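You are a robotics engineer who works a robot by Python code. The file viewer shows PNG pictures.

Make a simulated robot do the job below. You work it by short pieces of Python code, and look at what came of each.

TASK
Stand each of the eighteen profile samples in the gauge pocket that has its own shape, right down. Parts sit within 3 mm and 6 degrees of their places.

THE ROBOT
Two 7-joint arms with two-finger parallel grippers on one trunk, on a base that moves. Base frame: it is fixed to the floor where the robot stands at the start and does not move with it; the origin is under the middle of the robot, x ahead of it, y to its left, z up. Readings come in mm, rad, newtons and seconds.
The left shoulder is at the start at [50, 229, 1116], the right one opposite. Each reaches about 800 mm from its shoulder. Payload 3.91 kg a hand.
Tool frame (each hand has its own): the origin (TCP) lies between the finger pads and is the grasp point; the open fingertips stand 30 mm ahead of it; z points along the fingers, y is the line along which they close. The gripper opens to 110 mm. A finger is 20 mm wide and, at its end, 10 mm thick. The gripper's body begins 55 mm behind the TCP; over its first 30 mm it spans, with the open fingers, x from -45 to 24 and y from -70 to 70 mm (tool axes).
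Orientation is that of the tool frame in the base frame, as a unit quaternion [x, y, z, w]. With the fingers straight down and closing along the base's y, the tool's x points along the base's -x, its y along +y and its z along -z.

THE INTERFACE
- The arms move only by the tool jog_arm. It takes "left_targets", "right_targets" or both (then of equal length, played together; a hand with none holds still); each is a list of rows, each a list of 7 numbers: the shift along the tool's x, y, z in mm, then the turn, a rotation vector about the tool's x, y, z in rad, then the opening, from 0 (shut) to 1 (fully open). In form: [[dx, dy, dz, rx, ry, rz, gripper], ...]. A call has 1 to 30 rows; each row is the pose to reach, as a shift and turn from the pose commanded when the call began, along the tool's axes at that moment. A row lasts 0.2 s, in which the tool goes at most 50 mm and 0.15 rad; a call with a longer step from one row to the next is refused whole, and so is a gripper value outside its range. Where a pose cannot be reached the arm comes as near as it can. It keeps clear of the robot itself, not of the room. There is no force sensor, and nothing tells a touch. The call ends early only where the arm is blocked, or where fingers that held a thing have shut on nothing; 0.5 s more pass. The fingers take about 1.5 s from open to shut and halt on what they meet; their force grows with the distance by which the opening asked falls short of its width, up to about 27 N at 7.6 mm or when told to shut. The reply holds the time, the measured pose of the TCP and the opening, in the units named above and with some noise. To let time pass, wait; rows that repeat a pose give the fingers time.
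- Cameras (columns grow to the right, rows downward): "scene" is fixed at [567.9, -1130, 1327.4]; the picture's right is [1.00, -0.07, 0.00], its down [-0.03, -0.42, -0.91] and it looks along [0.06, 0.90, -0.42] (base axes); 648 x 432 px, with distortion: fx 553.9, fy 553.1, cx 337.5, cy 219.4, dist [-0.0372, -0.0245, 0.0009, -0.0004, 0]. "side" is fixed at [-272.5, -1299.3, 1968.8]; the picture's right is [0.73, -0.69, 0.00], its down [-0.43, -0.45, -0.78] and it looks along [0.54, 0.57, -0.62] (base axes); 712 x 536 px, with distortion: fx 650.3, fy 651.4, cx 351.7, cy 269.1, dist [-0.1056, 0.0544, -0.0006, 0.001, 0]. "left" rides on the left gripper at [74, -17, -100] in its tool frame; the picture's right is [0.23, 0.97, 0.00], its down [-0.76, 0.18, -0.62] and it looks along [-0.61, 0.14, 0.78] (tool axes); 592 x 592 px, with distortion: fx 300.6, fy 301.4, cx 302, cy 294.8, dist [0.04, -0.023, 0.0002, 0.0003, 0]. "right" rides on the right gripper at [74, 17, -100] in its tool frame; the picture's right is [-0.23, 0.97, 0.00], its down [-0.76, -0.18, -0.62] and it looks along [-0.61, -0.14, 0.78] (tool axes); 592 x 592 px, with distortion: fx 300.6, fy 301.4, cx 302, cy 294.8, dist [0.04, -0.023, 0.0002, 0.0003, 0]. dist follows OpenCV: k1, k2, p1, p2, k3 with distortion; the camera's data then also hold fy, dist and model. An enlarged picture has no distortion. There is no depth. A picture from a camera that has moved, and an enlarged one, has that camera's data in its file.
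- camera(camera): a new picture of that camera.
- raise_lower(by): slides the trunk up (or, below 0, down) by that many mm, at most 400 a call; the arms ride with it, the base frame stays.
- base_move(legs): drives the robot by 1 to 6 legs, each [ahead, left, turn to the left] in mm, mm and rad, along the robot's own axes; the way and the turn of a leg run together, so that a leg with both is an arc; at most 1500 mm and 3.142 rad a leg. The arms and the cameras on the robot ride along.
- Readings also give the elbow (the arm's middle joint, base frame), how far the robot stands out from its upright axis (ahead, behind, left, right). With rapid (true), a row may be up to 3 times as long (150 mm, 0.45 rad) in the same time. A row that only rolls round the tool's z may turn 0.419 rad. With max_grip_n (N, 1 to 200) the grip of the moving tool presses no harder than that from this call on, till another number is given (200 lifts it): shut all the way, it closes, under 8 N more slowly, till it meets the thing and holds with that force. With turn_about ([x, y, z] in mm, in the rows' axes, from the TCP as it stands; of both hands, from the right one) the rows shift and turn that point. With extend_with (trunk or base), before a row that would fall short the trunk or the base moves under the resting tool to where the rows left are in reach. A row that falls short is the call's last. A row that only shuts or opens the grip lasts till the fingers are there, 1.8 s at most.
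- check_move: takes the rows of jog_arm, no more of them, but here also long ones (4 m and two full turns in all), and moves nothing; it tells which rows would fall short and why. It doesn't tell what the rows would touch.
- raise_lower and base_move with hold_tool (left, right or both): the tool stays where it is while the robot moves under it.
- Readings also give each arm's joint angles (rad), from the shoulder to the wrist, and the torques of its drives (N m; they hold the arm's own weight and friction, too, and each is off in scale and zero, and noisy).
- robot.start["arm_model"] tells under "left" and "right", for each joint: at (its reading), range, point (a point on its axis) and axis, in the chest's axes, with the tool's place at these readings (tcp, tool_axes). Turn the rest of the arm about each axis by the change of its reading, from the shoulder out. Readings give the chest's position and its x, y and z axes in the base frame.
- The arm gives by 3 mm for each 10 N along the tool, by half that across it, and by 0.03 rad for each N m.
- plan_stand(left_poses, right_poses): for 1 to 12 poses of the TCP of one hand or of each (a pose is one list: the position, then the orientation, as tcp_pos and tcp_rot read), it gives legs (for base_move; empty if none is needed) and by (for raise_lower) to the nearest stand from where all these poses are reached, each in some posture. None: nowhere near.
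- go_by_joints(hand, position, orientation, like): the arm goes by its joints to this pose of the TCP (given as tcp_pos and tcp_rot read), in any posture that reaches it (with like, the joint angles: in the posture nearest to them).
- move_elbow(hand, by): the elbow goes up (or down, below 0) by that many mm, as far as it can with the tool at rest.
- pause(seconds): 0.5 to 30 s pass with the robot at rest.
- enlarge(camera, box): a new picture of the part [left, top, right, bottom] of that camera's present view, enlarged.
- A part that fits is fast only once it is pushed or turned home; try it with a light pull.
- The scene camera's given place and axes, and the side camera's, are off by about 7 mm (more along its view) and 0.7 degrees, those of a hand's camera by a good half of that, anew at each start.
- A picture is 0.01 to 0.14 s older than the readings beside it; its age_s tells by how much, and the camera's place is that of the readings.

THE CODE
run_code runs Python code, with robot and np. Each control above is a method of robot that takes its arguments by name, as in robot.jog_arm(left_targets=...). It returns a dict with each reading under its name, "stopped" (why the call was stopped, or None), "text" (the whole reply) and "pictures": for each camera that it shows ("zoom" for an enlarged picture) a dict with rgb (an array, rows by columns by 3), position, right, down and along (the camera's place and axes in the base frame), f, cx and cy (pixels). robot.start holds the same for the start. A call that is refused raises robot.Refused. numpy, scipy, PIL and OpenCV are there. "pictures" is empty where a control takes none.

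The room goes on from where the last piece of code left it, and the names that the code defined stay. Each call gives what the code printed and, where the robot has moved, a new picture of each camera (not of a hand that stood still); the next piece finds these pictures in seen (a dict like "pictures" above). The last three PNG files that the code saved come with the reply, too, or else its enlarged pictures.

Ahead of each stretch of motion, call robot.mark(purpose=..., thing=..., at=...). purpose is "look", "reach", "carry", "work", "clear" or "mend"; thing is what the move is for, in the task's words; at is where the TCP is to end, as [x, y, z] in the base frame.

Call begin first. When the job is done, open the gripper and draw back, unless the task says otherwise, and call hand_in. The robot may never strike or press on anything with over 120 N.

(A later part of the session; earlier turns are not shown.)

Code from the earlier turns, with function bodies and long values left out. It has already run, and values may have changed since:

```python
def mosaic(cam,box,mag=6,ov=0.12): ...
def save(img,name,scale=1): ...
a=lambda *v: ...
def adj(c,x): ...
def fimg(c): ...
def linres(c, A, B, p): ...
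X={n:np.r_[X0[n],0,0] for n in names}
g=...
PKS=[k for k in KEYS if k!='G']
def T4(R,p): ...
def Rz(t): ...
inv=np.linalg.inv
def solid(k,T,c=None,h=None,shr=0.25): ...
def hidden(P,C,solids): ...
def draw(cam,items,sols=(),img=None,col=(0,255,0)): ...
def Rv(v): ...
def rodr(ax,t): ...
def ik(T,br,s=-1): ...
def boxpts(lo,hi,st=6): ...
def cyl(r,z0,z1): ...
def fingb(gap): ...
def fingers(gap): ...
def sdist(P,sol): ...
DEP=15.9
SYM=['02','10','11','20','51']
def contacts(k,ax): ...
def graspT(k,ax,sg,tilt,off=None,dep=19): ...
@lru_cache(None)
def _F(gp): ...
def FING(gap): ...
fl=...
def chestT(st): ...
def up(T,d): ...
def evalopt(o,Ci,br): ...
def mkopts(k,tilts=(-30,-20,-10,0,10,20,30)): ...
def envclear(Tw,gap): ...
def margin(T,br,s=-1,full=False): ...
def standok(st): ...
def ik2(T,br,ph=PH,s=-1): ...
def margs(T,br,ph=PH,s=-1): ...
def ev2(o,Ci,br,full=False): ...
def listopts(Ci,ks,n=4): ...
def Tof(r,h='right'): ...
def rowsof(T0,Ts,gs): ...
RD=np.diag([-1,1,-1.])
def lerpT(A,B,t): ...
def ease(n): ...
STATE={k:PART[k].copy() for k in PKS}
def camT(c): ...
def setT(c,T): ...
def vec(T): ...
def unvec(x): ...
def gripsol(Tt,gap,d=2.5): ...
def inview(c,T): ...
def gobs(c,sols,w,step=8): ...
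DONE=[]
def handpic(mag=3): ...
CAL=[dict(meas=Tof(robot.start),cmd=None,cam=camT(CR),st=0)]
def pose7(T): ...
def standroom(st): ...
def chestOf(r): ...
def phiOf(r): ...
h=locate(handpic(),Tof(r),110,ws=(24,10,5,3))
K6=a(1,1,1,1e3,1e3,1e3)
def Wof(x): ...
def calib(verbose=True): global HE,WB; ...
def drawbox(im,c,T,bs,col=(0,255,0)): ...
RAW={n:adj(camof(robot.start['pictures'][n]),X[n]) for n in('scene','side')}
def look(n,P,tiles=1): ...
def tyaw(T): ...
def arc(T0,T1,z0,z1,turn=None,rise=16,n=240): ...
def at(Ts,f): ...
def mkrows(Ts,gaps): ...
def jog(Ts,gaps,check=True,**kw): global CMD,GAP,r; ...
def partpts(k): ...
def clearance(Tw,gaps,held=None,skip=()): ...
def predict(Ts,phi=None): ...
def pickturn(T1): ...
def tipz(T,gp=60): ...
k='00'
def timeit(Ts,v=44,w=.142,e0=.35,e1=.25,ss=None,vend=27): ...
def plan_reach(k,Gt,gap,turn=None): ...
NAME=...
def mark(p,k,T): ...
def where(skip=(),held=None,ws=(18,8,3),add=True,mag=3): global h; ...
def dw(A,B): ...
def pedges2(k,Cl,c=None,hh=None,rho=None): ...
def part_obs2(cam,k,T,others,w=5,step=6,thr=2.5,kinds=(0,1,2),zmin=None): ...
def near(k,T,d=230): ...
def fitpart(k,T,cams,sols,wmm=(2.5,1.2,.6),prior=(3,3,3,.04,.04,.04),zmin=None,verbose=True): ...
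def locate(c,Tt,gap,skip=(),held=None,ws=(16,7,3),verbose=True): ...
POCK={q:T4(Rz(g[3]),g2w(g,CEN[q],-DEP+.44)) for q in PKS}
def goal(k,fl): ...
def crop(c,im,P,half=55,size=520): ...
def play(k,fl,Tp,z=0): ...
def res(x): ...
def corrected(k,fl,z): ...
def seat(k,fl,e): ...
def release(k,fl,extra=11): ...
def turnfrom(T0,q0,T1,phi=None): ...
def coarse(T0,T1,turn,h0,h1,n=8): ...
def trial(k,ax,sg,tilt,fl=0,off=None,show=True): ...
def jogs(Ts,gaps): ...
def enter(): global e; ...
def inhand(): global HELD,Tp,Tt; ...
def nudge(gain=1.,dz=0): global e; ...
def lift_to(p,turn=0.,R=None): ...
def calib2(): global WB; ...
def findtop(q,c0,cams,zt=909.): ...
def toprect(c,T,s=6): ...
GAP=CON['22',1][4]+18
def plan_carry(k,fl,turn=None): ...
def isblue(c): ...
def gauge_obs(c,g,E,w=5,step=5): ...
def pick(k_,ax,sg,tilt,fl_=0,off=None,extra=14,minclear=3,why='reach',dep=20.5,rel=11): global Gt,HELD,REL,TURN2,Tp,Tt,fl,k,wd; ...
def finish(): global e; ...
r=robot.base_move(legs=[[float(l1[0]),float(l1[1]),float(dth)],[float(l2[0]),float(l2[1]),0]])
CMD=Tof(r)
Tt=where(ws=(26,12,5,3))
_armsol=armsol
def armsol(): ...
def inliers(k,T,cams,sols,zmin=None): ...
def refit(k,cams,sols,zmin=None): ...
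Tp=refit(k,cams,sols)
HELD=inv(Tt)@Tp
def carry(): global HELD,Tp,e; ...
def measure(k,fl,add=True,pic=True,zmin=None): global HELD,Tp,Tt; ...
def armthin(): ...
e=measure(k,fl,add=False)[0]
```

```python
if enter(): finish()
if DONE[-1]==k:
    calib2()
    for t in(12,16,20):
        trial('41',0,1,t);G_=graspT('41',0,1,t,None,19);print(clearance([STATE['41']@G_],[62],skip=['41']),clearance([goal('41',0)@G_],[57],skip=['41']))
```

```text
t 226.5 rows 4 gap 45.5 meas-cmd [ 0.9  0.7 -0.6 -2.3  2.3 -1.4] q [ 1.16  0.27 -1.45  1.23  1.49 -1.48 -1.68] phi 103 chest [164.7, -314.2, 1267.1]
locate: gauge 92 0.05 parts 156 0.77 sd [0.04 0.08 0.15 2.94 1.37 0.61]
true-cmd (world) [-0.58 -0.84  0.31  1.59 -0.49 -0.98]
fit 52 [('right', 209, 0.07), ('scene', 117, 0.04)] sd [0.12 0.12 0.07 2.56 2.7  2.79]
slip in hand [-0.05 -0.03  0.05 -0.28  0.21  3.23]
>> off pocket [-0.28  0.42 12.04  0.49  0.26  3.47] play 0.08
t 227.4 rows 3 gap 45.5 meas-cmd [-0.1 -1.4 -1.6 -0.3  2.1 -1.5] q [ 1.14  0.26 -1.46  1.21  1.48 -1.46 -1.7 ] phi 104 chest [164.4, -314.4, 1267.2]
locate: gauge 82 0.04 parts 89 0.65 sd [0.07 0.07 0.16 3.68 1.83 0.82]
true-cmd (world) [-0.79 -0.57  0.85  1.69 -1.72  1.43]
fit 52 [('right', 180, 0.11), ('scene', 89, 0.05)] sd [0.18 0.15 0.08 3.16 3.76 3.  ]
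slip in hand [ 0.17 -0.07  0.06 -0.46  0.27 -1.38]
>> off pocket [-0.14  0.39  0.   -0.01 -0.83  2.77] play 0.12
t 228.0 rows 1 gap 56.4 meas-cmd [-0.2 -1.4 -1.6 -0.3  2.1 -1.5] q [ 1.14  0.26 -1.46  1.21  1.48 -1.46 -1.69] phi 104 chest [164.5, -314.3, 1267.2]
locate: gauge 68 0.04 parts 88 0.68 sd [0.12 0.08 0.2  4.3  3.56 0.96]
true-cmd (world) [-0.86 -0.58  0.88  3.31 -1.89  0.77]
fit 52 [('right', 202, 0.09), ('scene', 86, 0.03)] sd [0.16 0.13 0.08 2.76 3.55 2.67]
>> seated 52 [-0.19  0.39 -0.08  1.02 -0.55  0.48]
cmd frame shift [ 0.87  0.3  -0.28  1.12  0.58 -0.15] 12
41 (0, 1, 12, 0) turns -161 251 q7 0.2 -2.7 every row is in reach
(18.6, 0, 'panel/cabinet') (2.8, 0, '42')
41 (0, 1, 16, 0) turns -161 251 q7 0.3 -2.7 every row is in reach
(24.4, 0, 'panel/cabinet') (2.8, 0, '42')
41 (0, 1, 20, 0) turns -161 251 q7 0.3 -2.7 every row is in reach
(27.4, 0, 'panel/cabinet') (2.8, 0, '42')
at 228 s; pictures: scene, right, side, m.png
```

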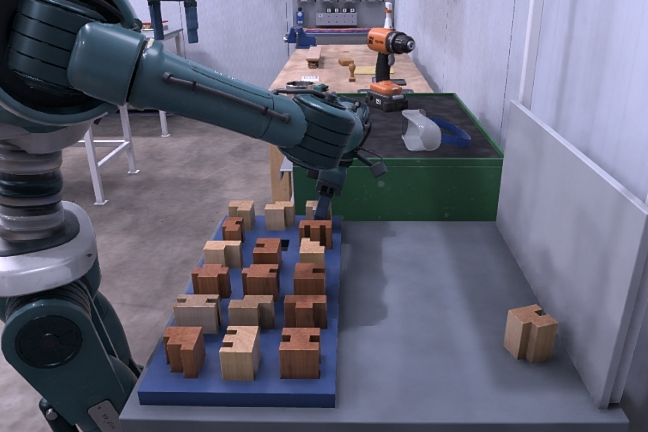

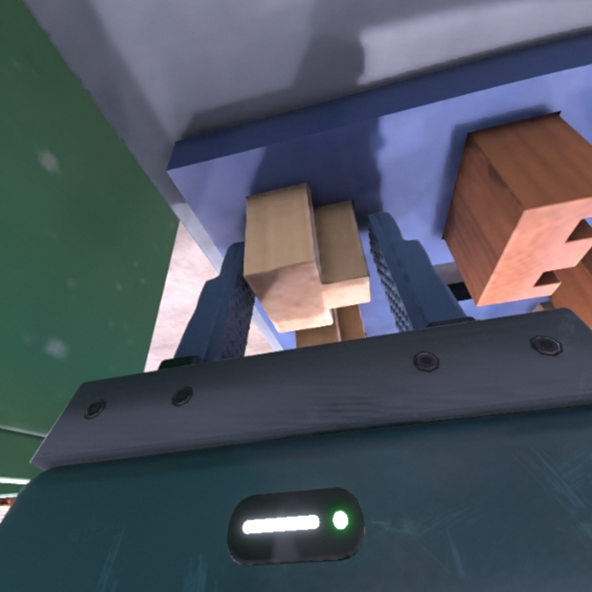

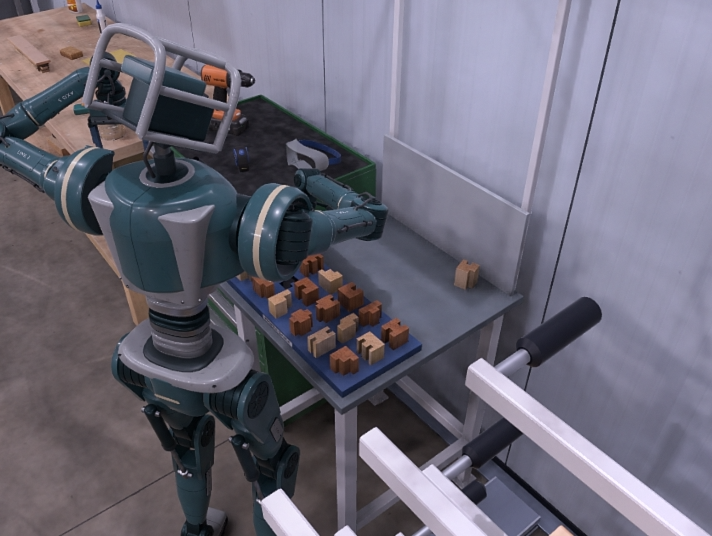

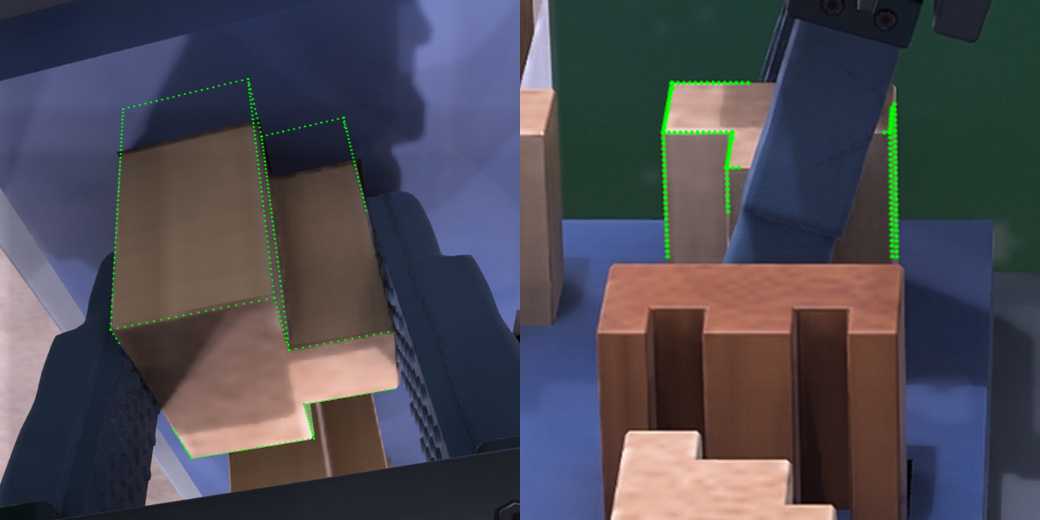

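```python
pick('41',0,1,14,dep=19.5,rel=8);CAL.pop();carry();print(r['right_elbow'])
```

```text
41 (0, 1, 14, 0) turns -161 251 q7 0.2 -2.7 every row is in reach
reach 41 turn -161 rows 26 clear (4.9, 0, '52') others (17.0, 3, '42')
place clear (3.3, 0, '42')
t 234.6 rows 27 gap 47.3 meas-cmd [ 0.4 -0.2 -0.5 -0.1  0.2  1.7] q [ 1.02  1.03 -1.28  1.1   1.34 -1.05  0.28] phi 89 chest [164.5, -314.4, 1266.7]
locate: gauge 0 -1.00 parts 0 -1.00 sd [ 3.  3.  3. 20. 20. 20.]
true-cmd (world) [-0.2  -0.15  0.18  0.2   0.17 -0.82]
fit 41 [('right', 225, 0.07)] sd [0.09 0.11 0.13 3.2  1.91 2.68]
part moved [ 1.52  0.28 -1.45 -3.33  1.69 -0.19] in hand [-0.  -1.8 -1.6  2.3  3.1  0.6]
carry 41 turn 251 rows 37 z 872 926 clear (13.3, 41, '32')
t 241.1 rows 30 gap 47.3 meas-cmd [ 0.9 -0.4 -0.1 -0.7 -2.2  0.5] q [ 1.26  0.52 -1.48  1.83  1.46 -1.76 -2.39] phi 100 chest [163.9, -314.1, 1266.5]
t 243.0 rows 7 gap 47.3 meas-cmd [-0.   0.8 -0.2  2.9  5.3  3.5] q [ 1.25  0.34 -1.68  1.78  1.32 -1.65 -2.7 ] phi 96 chest [163.9, -315.3, 1267.3]
locate: gauge 49 0.08 parts 450 0.88 sd [0.07 0.07 0.06 0.62 1.27 0.74]
true-cmd (world) [-0.21 -0.93  0.11  1.5   0.22 -5.12]
fit 41 [('right', 96, 0.06), ('scene', 178, 0.21)] sd [0.09 0.16 0.14 5.82 2.43 2.01]
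slip in hand [-0.08  0.66 -0.39 11.    0.57 -2.2 ]
>> off pocket [-0.24 -0.19 20.62 12.47  0.89 -7.33] play 0.17
inliers 330.5
fit 41 [('right', 225, 0.08), ('scene', 225, 0.11)] sd [0.06 0.08 0.05 2.53 1.56 1.64]
locate: gauge 48 0.09 parts 452 0.90 sd [0.07 0.07 0.06 0.62 1.27 0.75]
true-cmd (world) [-0.2  -0.93  0.11  1.5   0.26 -5.1 ]
fit 41 [('right', 225, 0.06), ('scene', 222, 0.1)] sd [0.06 0.09 0.05 3.14 1.42 1.55]
slip in hand [ 0.06 -0.07 -0.02 -3.58 -0.54  1.4 ]
>> off pocket [-0.12  0.32 14.48 28.37 -0.4  -4.15] play 0.15
[599.9, -455.6, 1169.5]
at 243 s; pictures: scene, right, side, m.png
```

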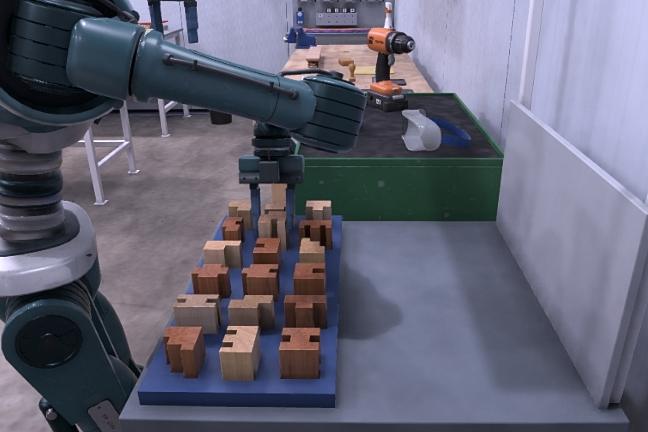

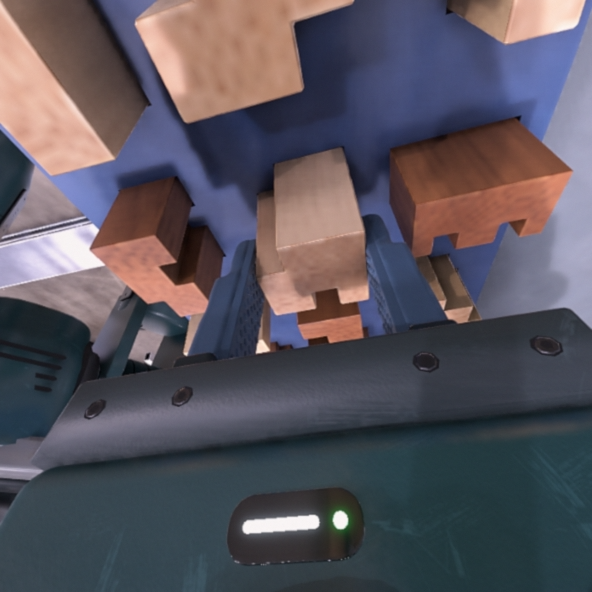

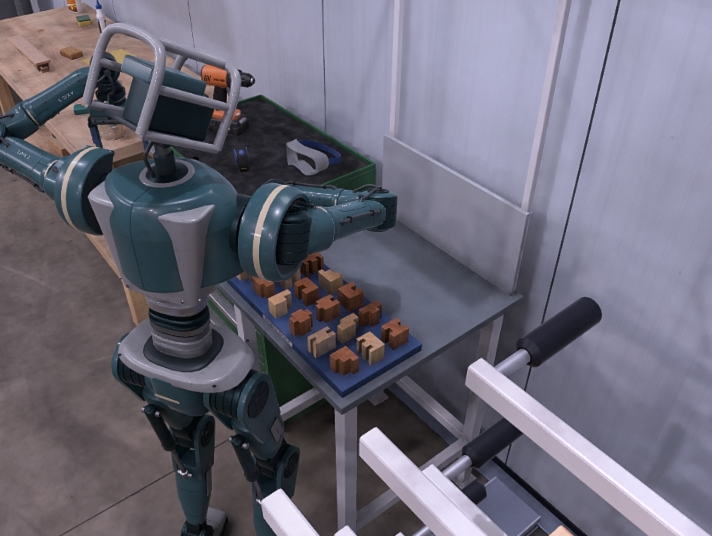

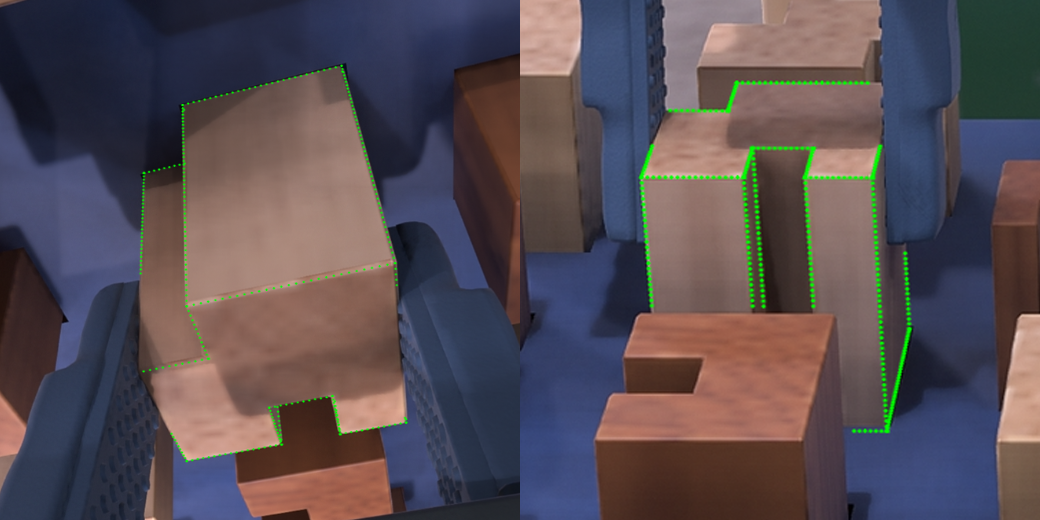

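```python
mark('carry',k,corrected(k,fl,0))
jog([corrected(k,fl,z) for z in(e[2]-.3,e[2]-2,e[2]-5)],[GAP]*3)
e=measure(k,fl,add=False,zmin=g[2]+1.5)[0]
if e[2]<DEP-4: finish()
```

```text
t 244.1 rows 3 gap 47.3 meas-cmd [ 1.3  1.1  0.2 -0.4 -1.9  1.2] q [ 1.24  0.31 -1.7   1.73  1.33 -1.66 -2.71] phi 95 chest [163.9, -315.2, 1267.3]
locate: gauge 31 0.09 parts 454 0.82 sd [0.1  0.06 0.07 0.56 1.84 0.84]
true-cmd (world) [-0.08 -0.06 -0.3  -7.   -0.58 -1.45]
fit 41 [('right', 180, 0.04), ('scene', 185, 0.1)] sd [0.09 0.14 0.05 3.51 1.91 1.69]
slip in hand [ 0.02  0.25  0.12  0.69 -0.45 -0.54]
>> off pocket [ 0.17  0.58  9.21 -7.7  -1.91  3.12] play -0.08
t 245.1 rows 3 gap 47.3 meas-cmd [-0.1  0.7 -1.2 -0.  -4.2  1.1] q [ 1.23  0.31 -1.7   1.72  1.32 -1.65 -2.72] phi 96 chest [163.9, -315.4, 1267.3]
locate: gauge 29 0.10 parts 438 0.72 sd [0.09 0.06 0.06 0.5  1.44 0.78]
true-cmd (world) [-0.24  0.04  0.27 -5.31 -0.81  0.97]
fit 41 [('right', 163, 0.05), ('scene', 144, 0.11)] sd [0.12 0.15 0.05 3.87 2.37 1.88]
slip in hand [-0.03 -0.08 -0.06 -0.51  0.4  -0.83]
>> off pocket [-0.1   0.41 -0.09 -2.65 -0.65  3.15] play 0.09
t 245.7 rows 1 gap 56.2 meas-cmd [ 0.1  0.6 -0.7 -0.  -4.2  1.1] q [ 1.23  0.31 -1.7   1.72  1.31 -1.65 -2.72] phi 96 chest [163.9, -315.3, 1267.3]
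locate: gauge 26 0.09 parts 417 0.64 sd [0.09 0.06 0.06 0.51 1.4  0.77]
true-cmd (world) [-0.33  0.07 -0.32 -5.14 -0.95  0.71]
fit 41 [('right', 203, 0.06), ('scene', 164, 0.14)] sd [0.11 0.15 0.05 3.93 2.36 1.98]
>> seated 41 [-0.09  0.53 -0.22  3.95  0.48  3.46]
at 246 s; pictures: scene, right, side, m.png
```

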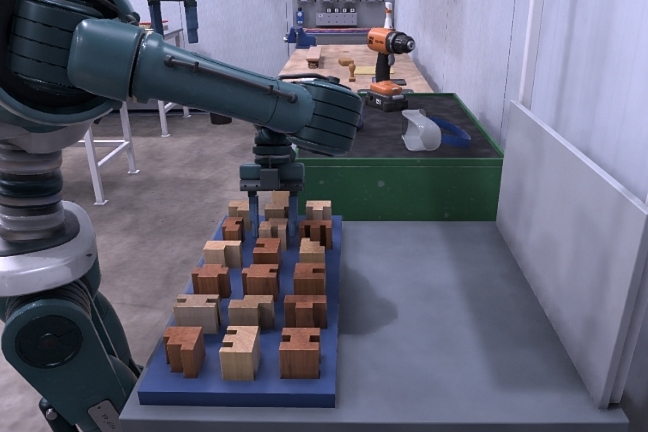

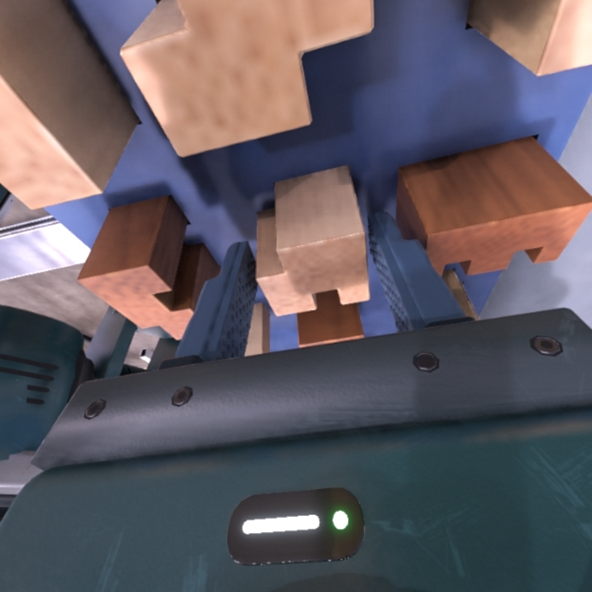

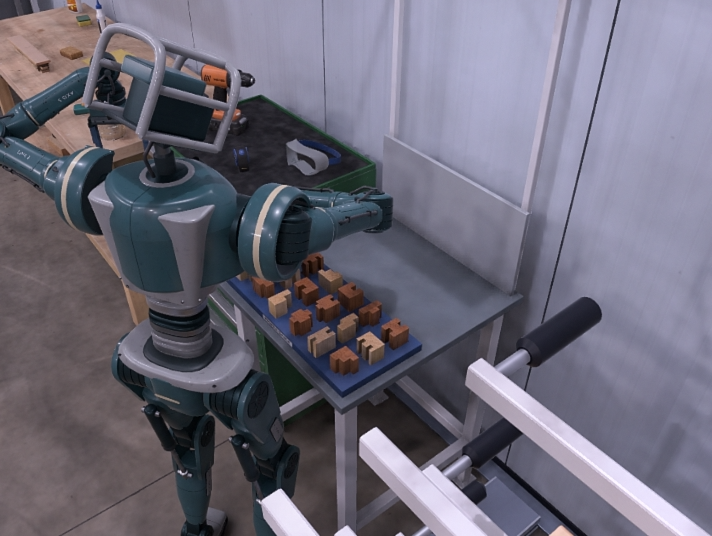

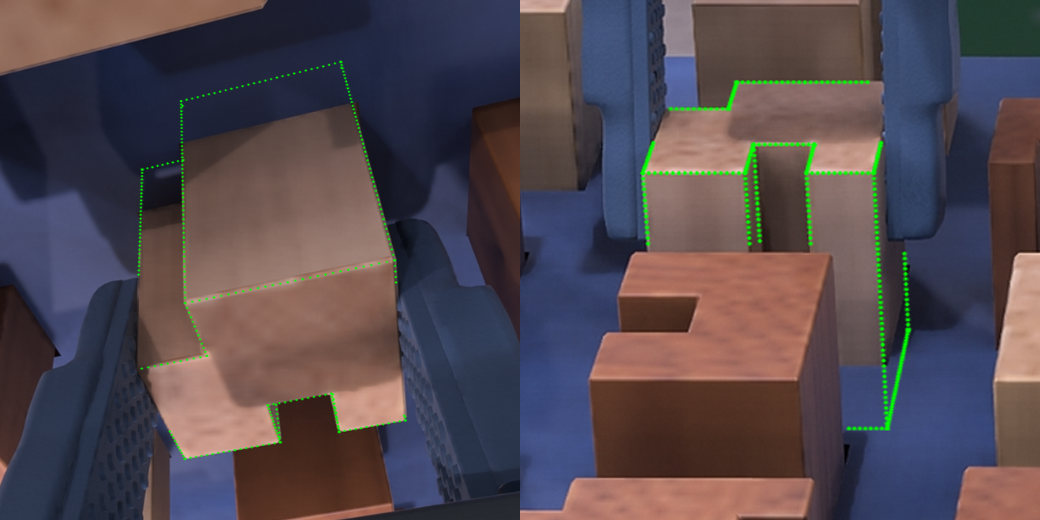

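```python
T1=T4(Rz(tyaw(CMD)-np.pi/2)@RD,CMD[:3,3]+[45,0,120])
D_,ss=arc(CMD,T1,CMD[2,3]+930-tipz(CMD),0,0.,rise=0);f=timeit(D_,vend=36);Ts=[at(D_,x) for x in f]
gaps=[GAP if tipz(T)<945 else 110 for T in Ts];print(clearance([WB@T for T in Ts],gaps))
mark('clear',k,T1);jog(Ts,gaps)
Tt=where(add=False);N1=adj(mosaic('scene',[115,170,370,432]),X['scene']);N2=adj(mosaic('side',[225,235,440,410]),X['side']);fimg(N1);fimg(N2)
gs=[gripsol(Tt,r['right_finger_gap'])]+armthin()
A,B,p=gobs(N1,[solid(q,STATE[q],shr=-2) for q in PKS],5);print('gauge shift px',np.median(np.abs(linres(N1,A,B,p))))
for q in PKS:
    T=fitpart(q,STATE[q],[N1,N2]+([h] if inview(h,STATE[q]) else []),near(q,STATE[q])+gs,zmin=g[2]+2,verbose=False,prior=(2,2,3,.03,.03,.03))
    d=min([vec(inv(goal(q,f_))@T) for f_ in((0,1) if q in SYM else (0,))],key=lambda v:np.linalg.norm(v[3:]))
    print(q,NAME[q].ljust(18),'mm',d[:3].round(1),'deg',np.degrees(d[3:]).round(1))
save(N1['img'],'a.png',.7)
s0=robot.start['pictures']['side']['rgb'];s1=robot.camera(camera='side')['pictures']['side']['rgb'];c0=robot.start['pictures']['scene']['rgb'];c1=robot.camera(camera='scene')['pictures']['scene']['rgb']
save(np.hstack([c0[:200,240:520],c1[:200,240:520]]),'b.png',2)
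```

```text
(3.9, 0, '41')
t 247.4 rows 6 gap 109.9 meas-cmd [ 0.1  0.7  0.3 -2.7  3.  -0.8] q [ 1.38  0.53 -1.47  1.93  1.41 -1.62 -2.79] phi 98 chest [163.8, -315.3, 1267.3]
locate: gauge 91 0.06 parts 562 0.54 sd [0.16 0.18 0.15 1.25 1.18 0.49]
true-cmd (world) [-0.73  0.75 -0.27  1.66 -1.95  1.15]
gauge shift px 0.20374609228097362
00 brown stepped      mm [ 0.6 -0.  -0.2] deg [ 0.  -0.2  0.3]
01 light E            mm [ 0.1 -0.5 -0.1] deg [ 0.1 -0.  -0.3]
02 brown H            mm [ 0.1 -0.6 -0.2] deg [-0.  -0.   0.1]
10 light H            mm [ 0.3 -0.4 -0.2] deg [-0.  -0.   0.5]
11 flat Z             mm [-0.5  0.3 -0.2] deg [-0.3 -0.1 -0.1]
12 flat T             mm [-0.4  0.7 -0.3] deg [ 0.4  0.1 -0.1]
20 cross              mm [-0.3  0.3 -0.3] deg [ 0.2 -0.   0.1]
21 tongue-and-groove  mm [ 0.1  0.1 -0.2] deg [0.1 0.  0. ]
22 deep U             mm [ 0.   0.6 -0.2] deg [0.2 0.3 0.3]
30 long L             mm [ 0.4  0.9 -0.3] deg [ 0.4 -0.   0.1]
31 wide U             mm [-0.6 -0.1 -0.2] deg [ 0.1  0.  -0. ]
32 light stepped      mm [-0.3 -0.1 -0.2] deg [ 0.2 -0.1  0.1]
40 brown notched      mm [-0.4  0.4 -0.1] deg [ 0.  -0.  -0.2]
41 light notched      mm [-0.2  0.7 -0.2] deg [0.2 0.1 0.3]
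42 flat E             mm [-0.6 -0.1 -0.3] deg [ 0.3 -0.   0. ]
50 square L           mm [-0.4 -0.2 -0.2] deg [ 0.1 -0.1  0. ]
51 thick Z            mm [-0.5 -0.3 -0.1] deg [-0.1 -0.2  0.1]
52 thick T            mm [-0.5  0.7 -0.2] deg [0.2 0.3 0.1]
at 247 s; pictures: scene, right, side, a.png, b.png
```

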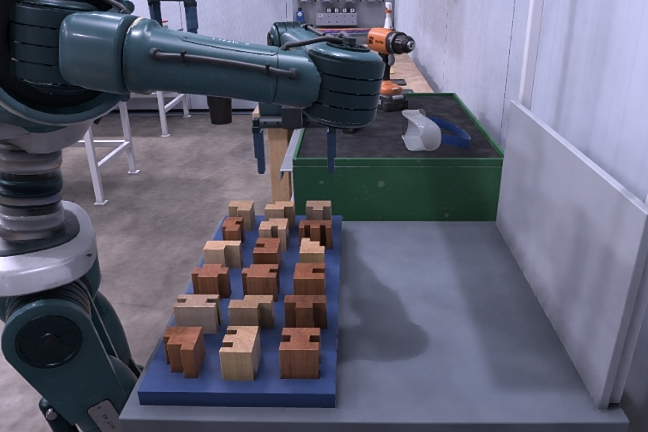

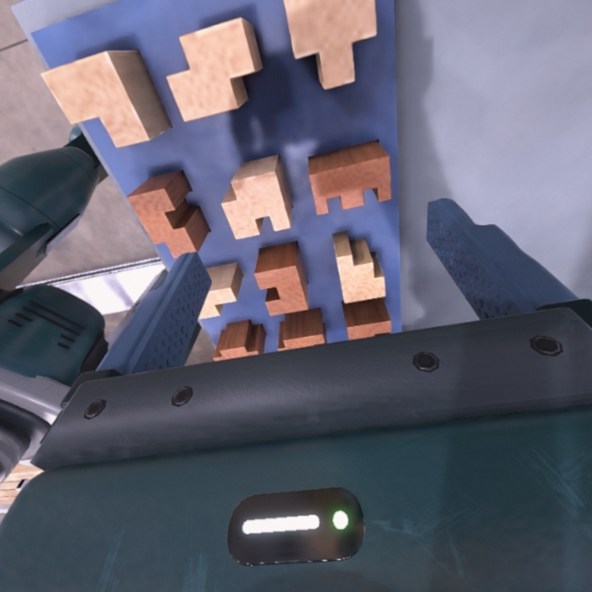

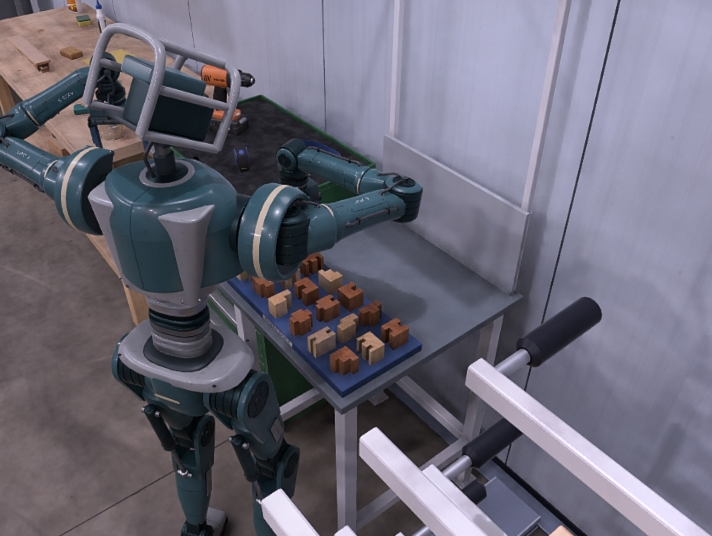

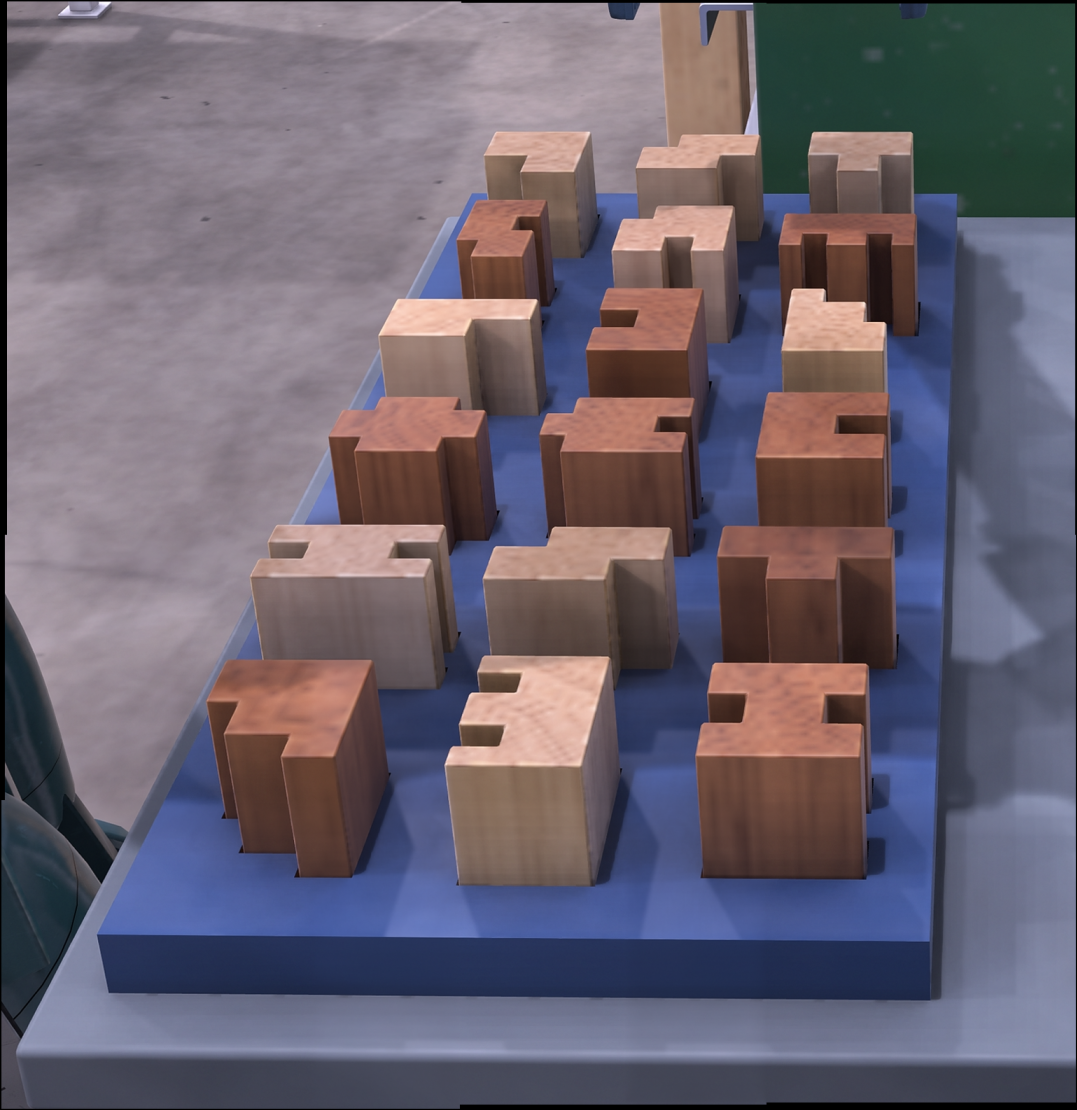

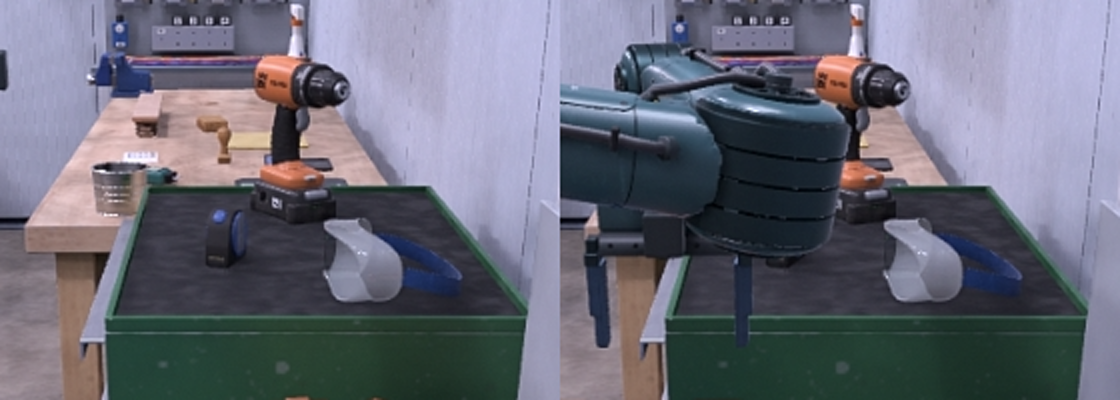

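Request:
hand_in()

```text
Handed in.
```

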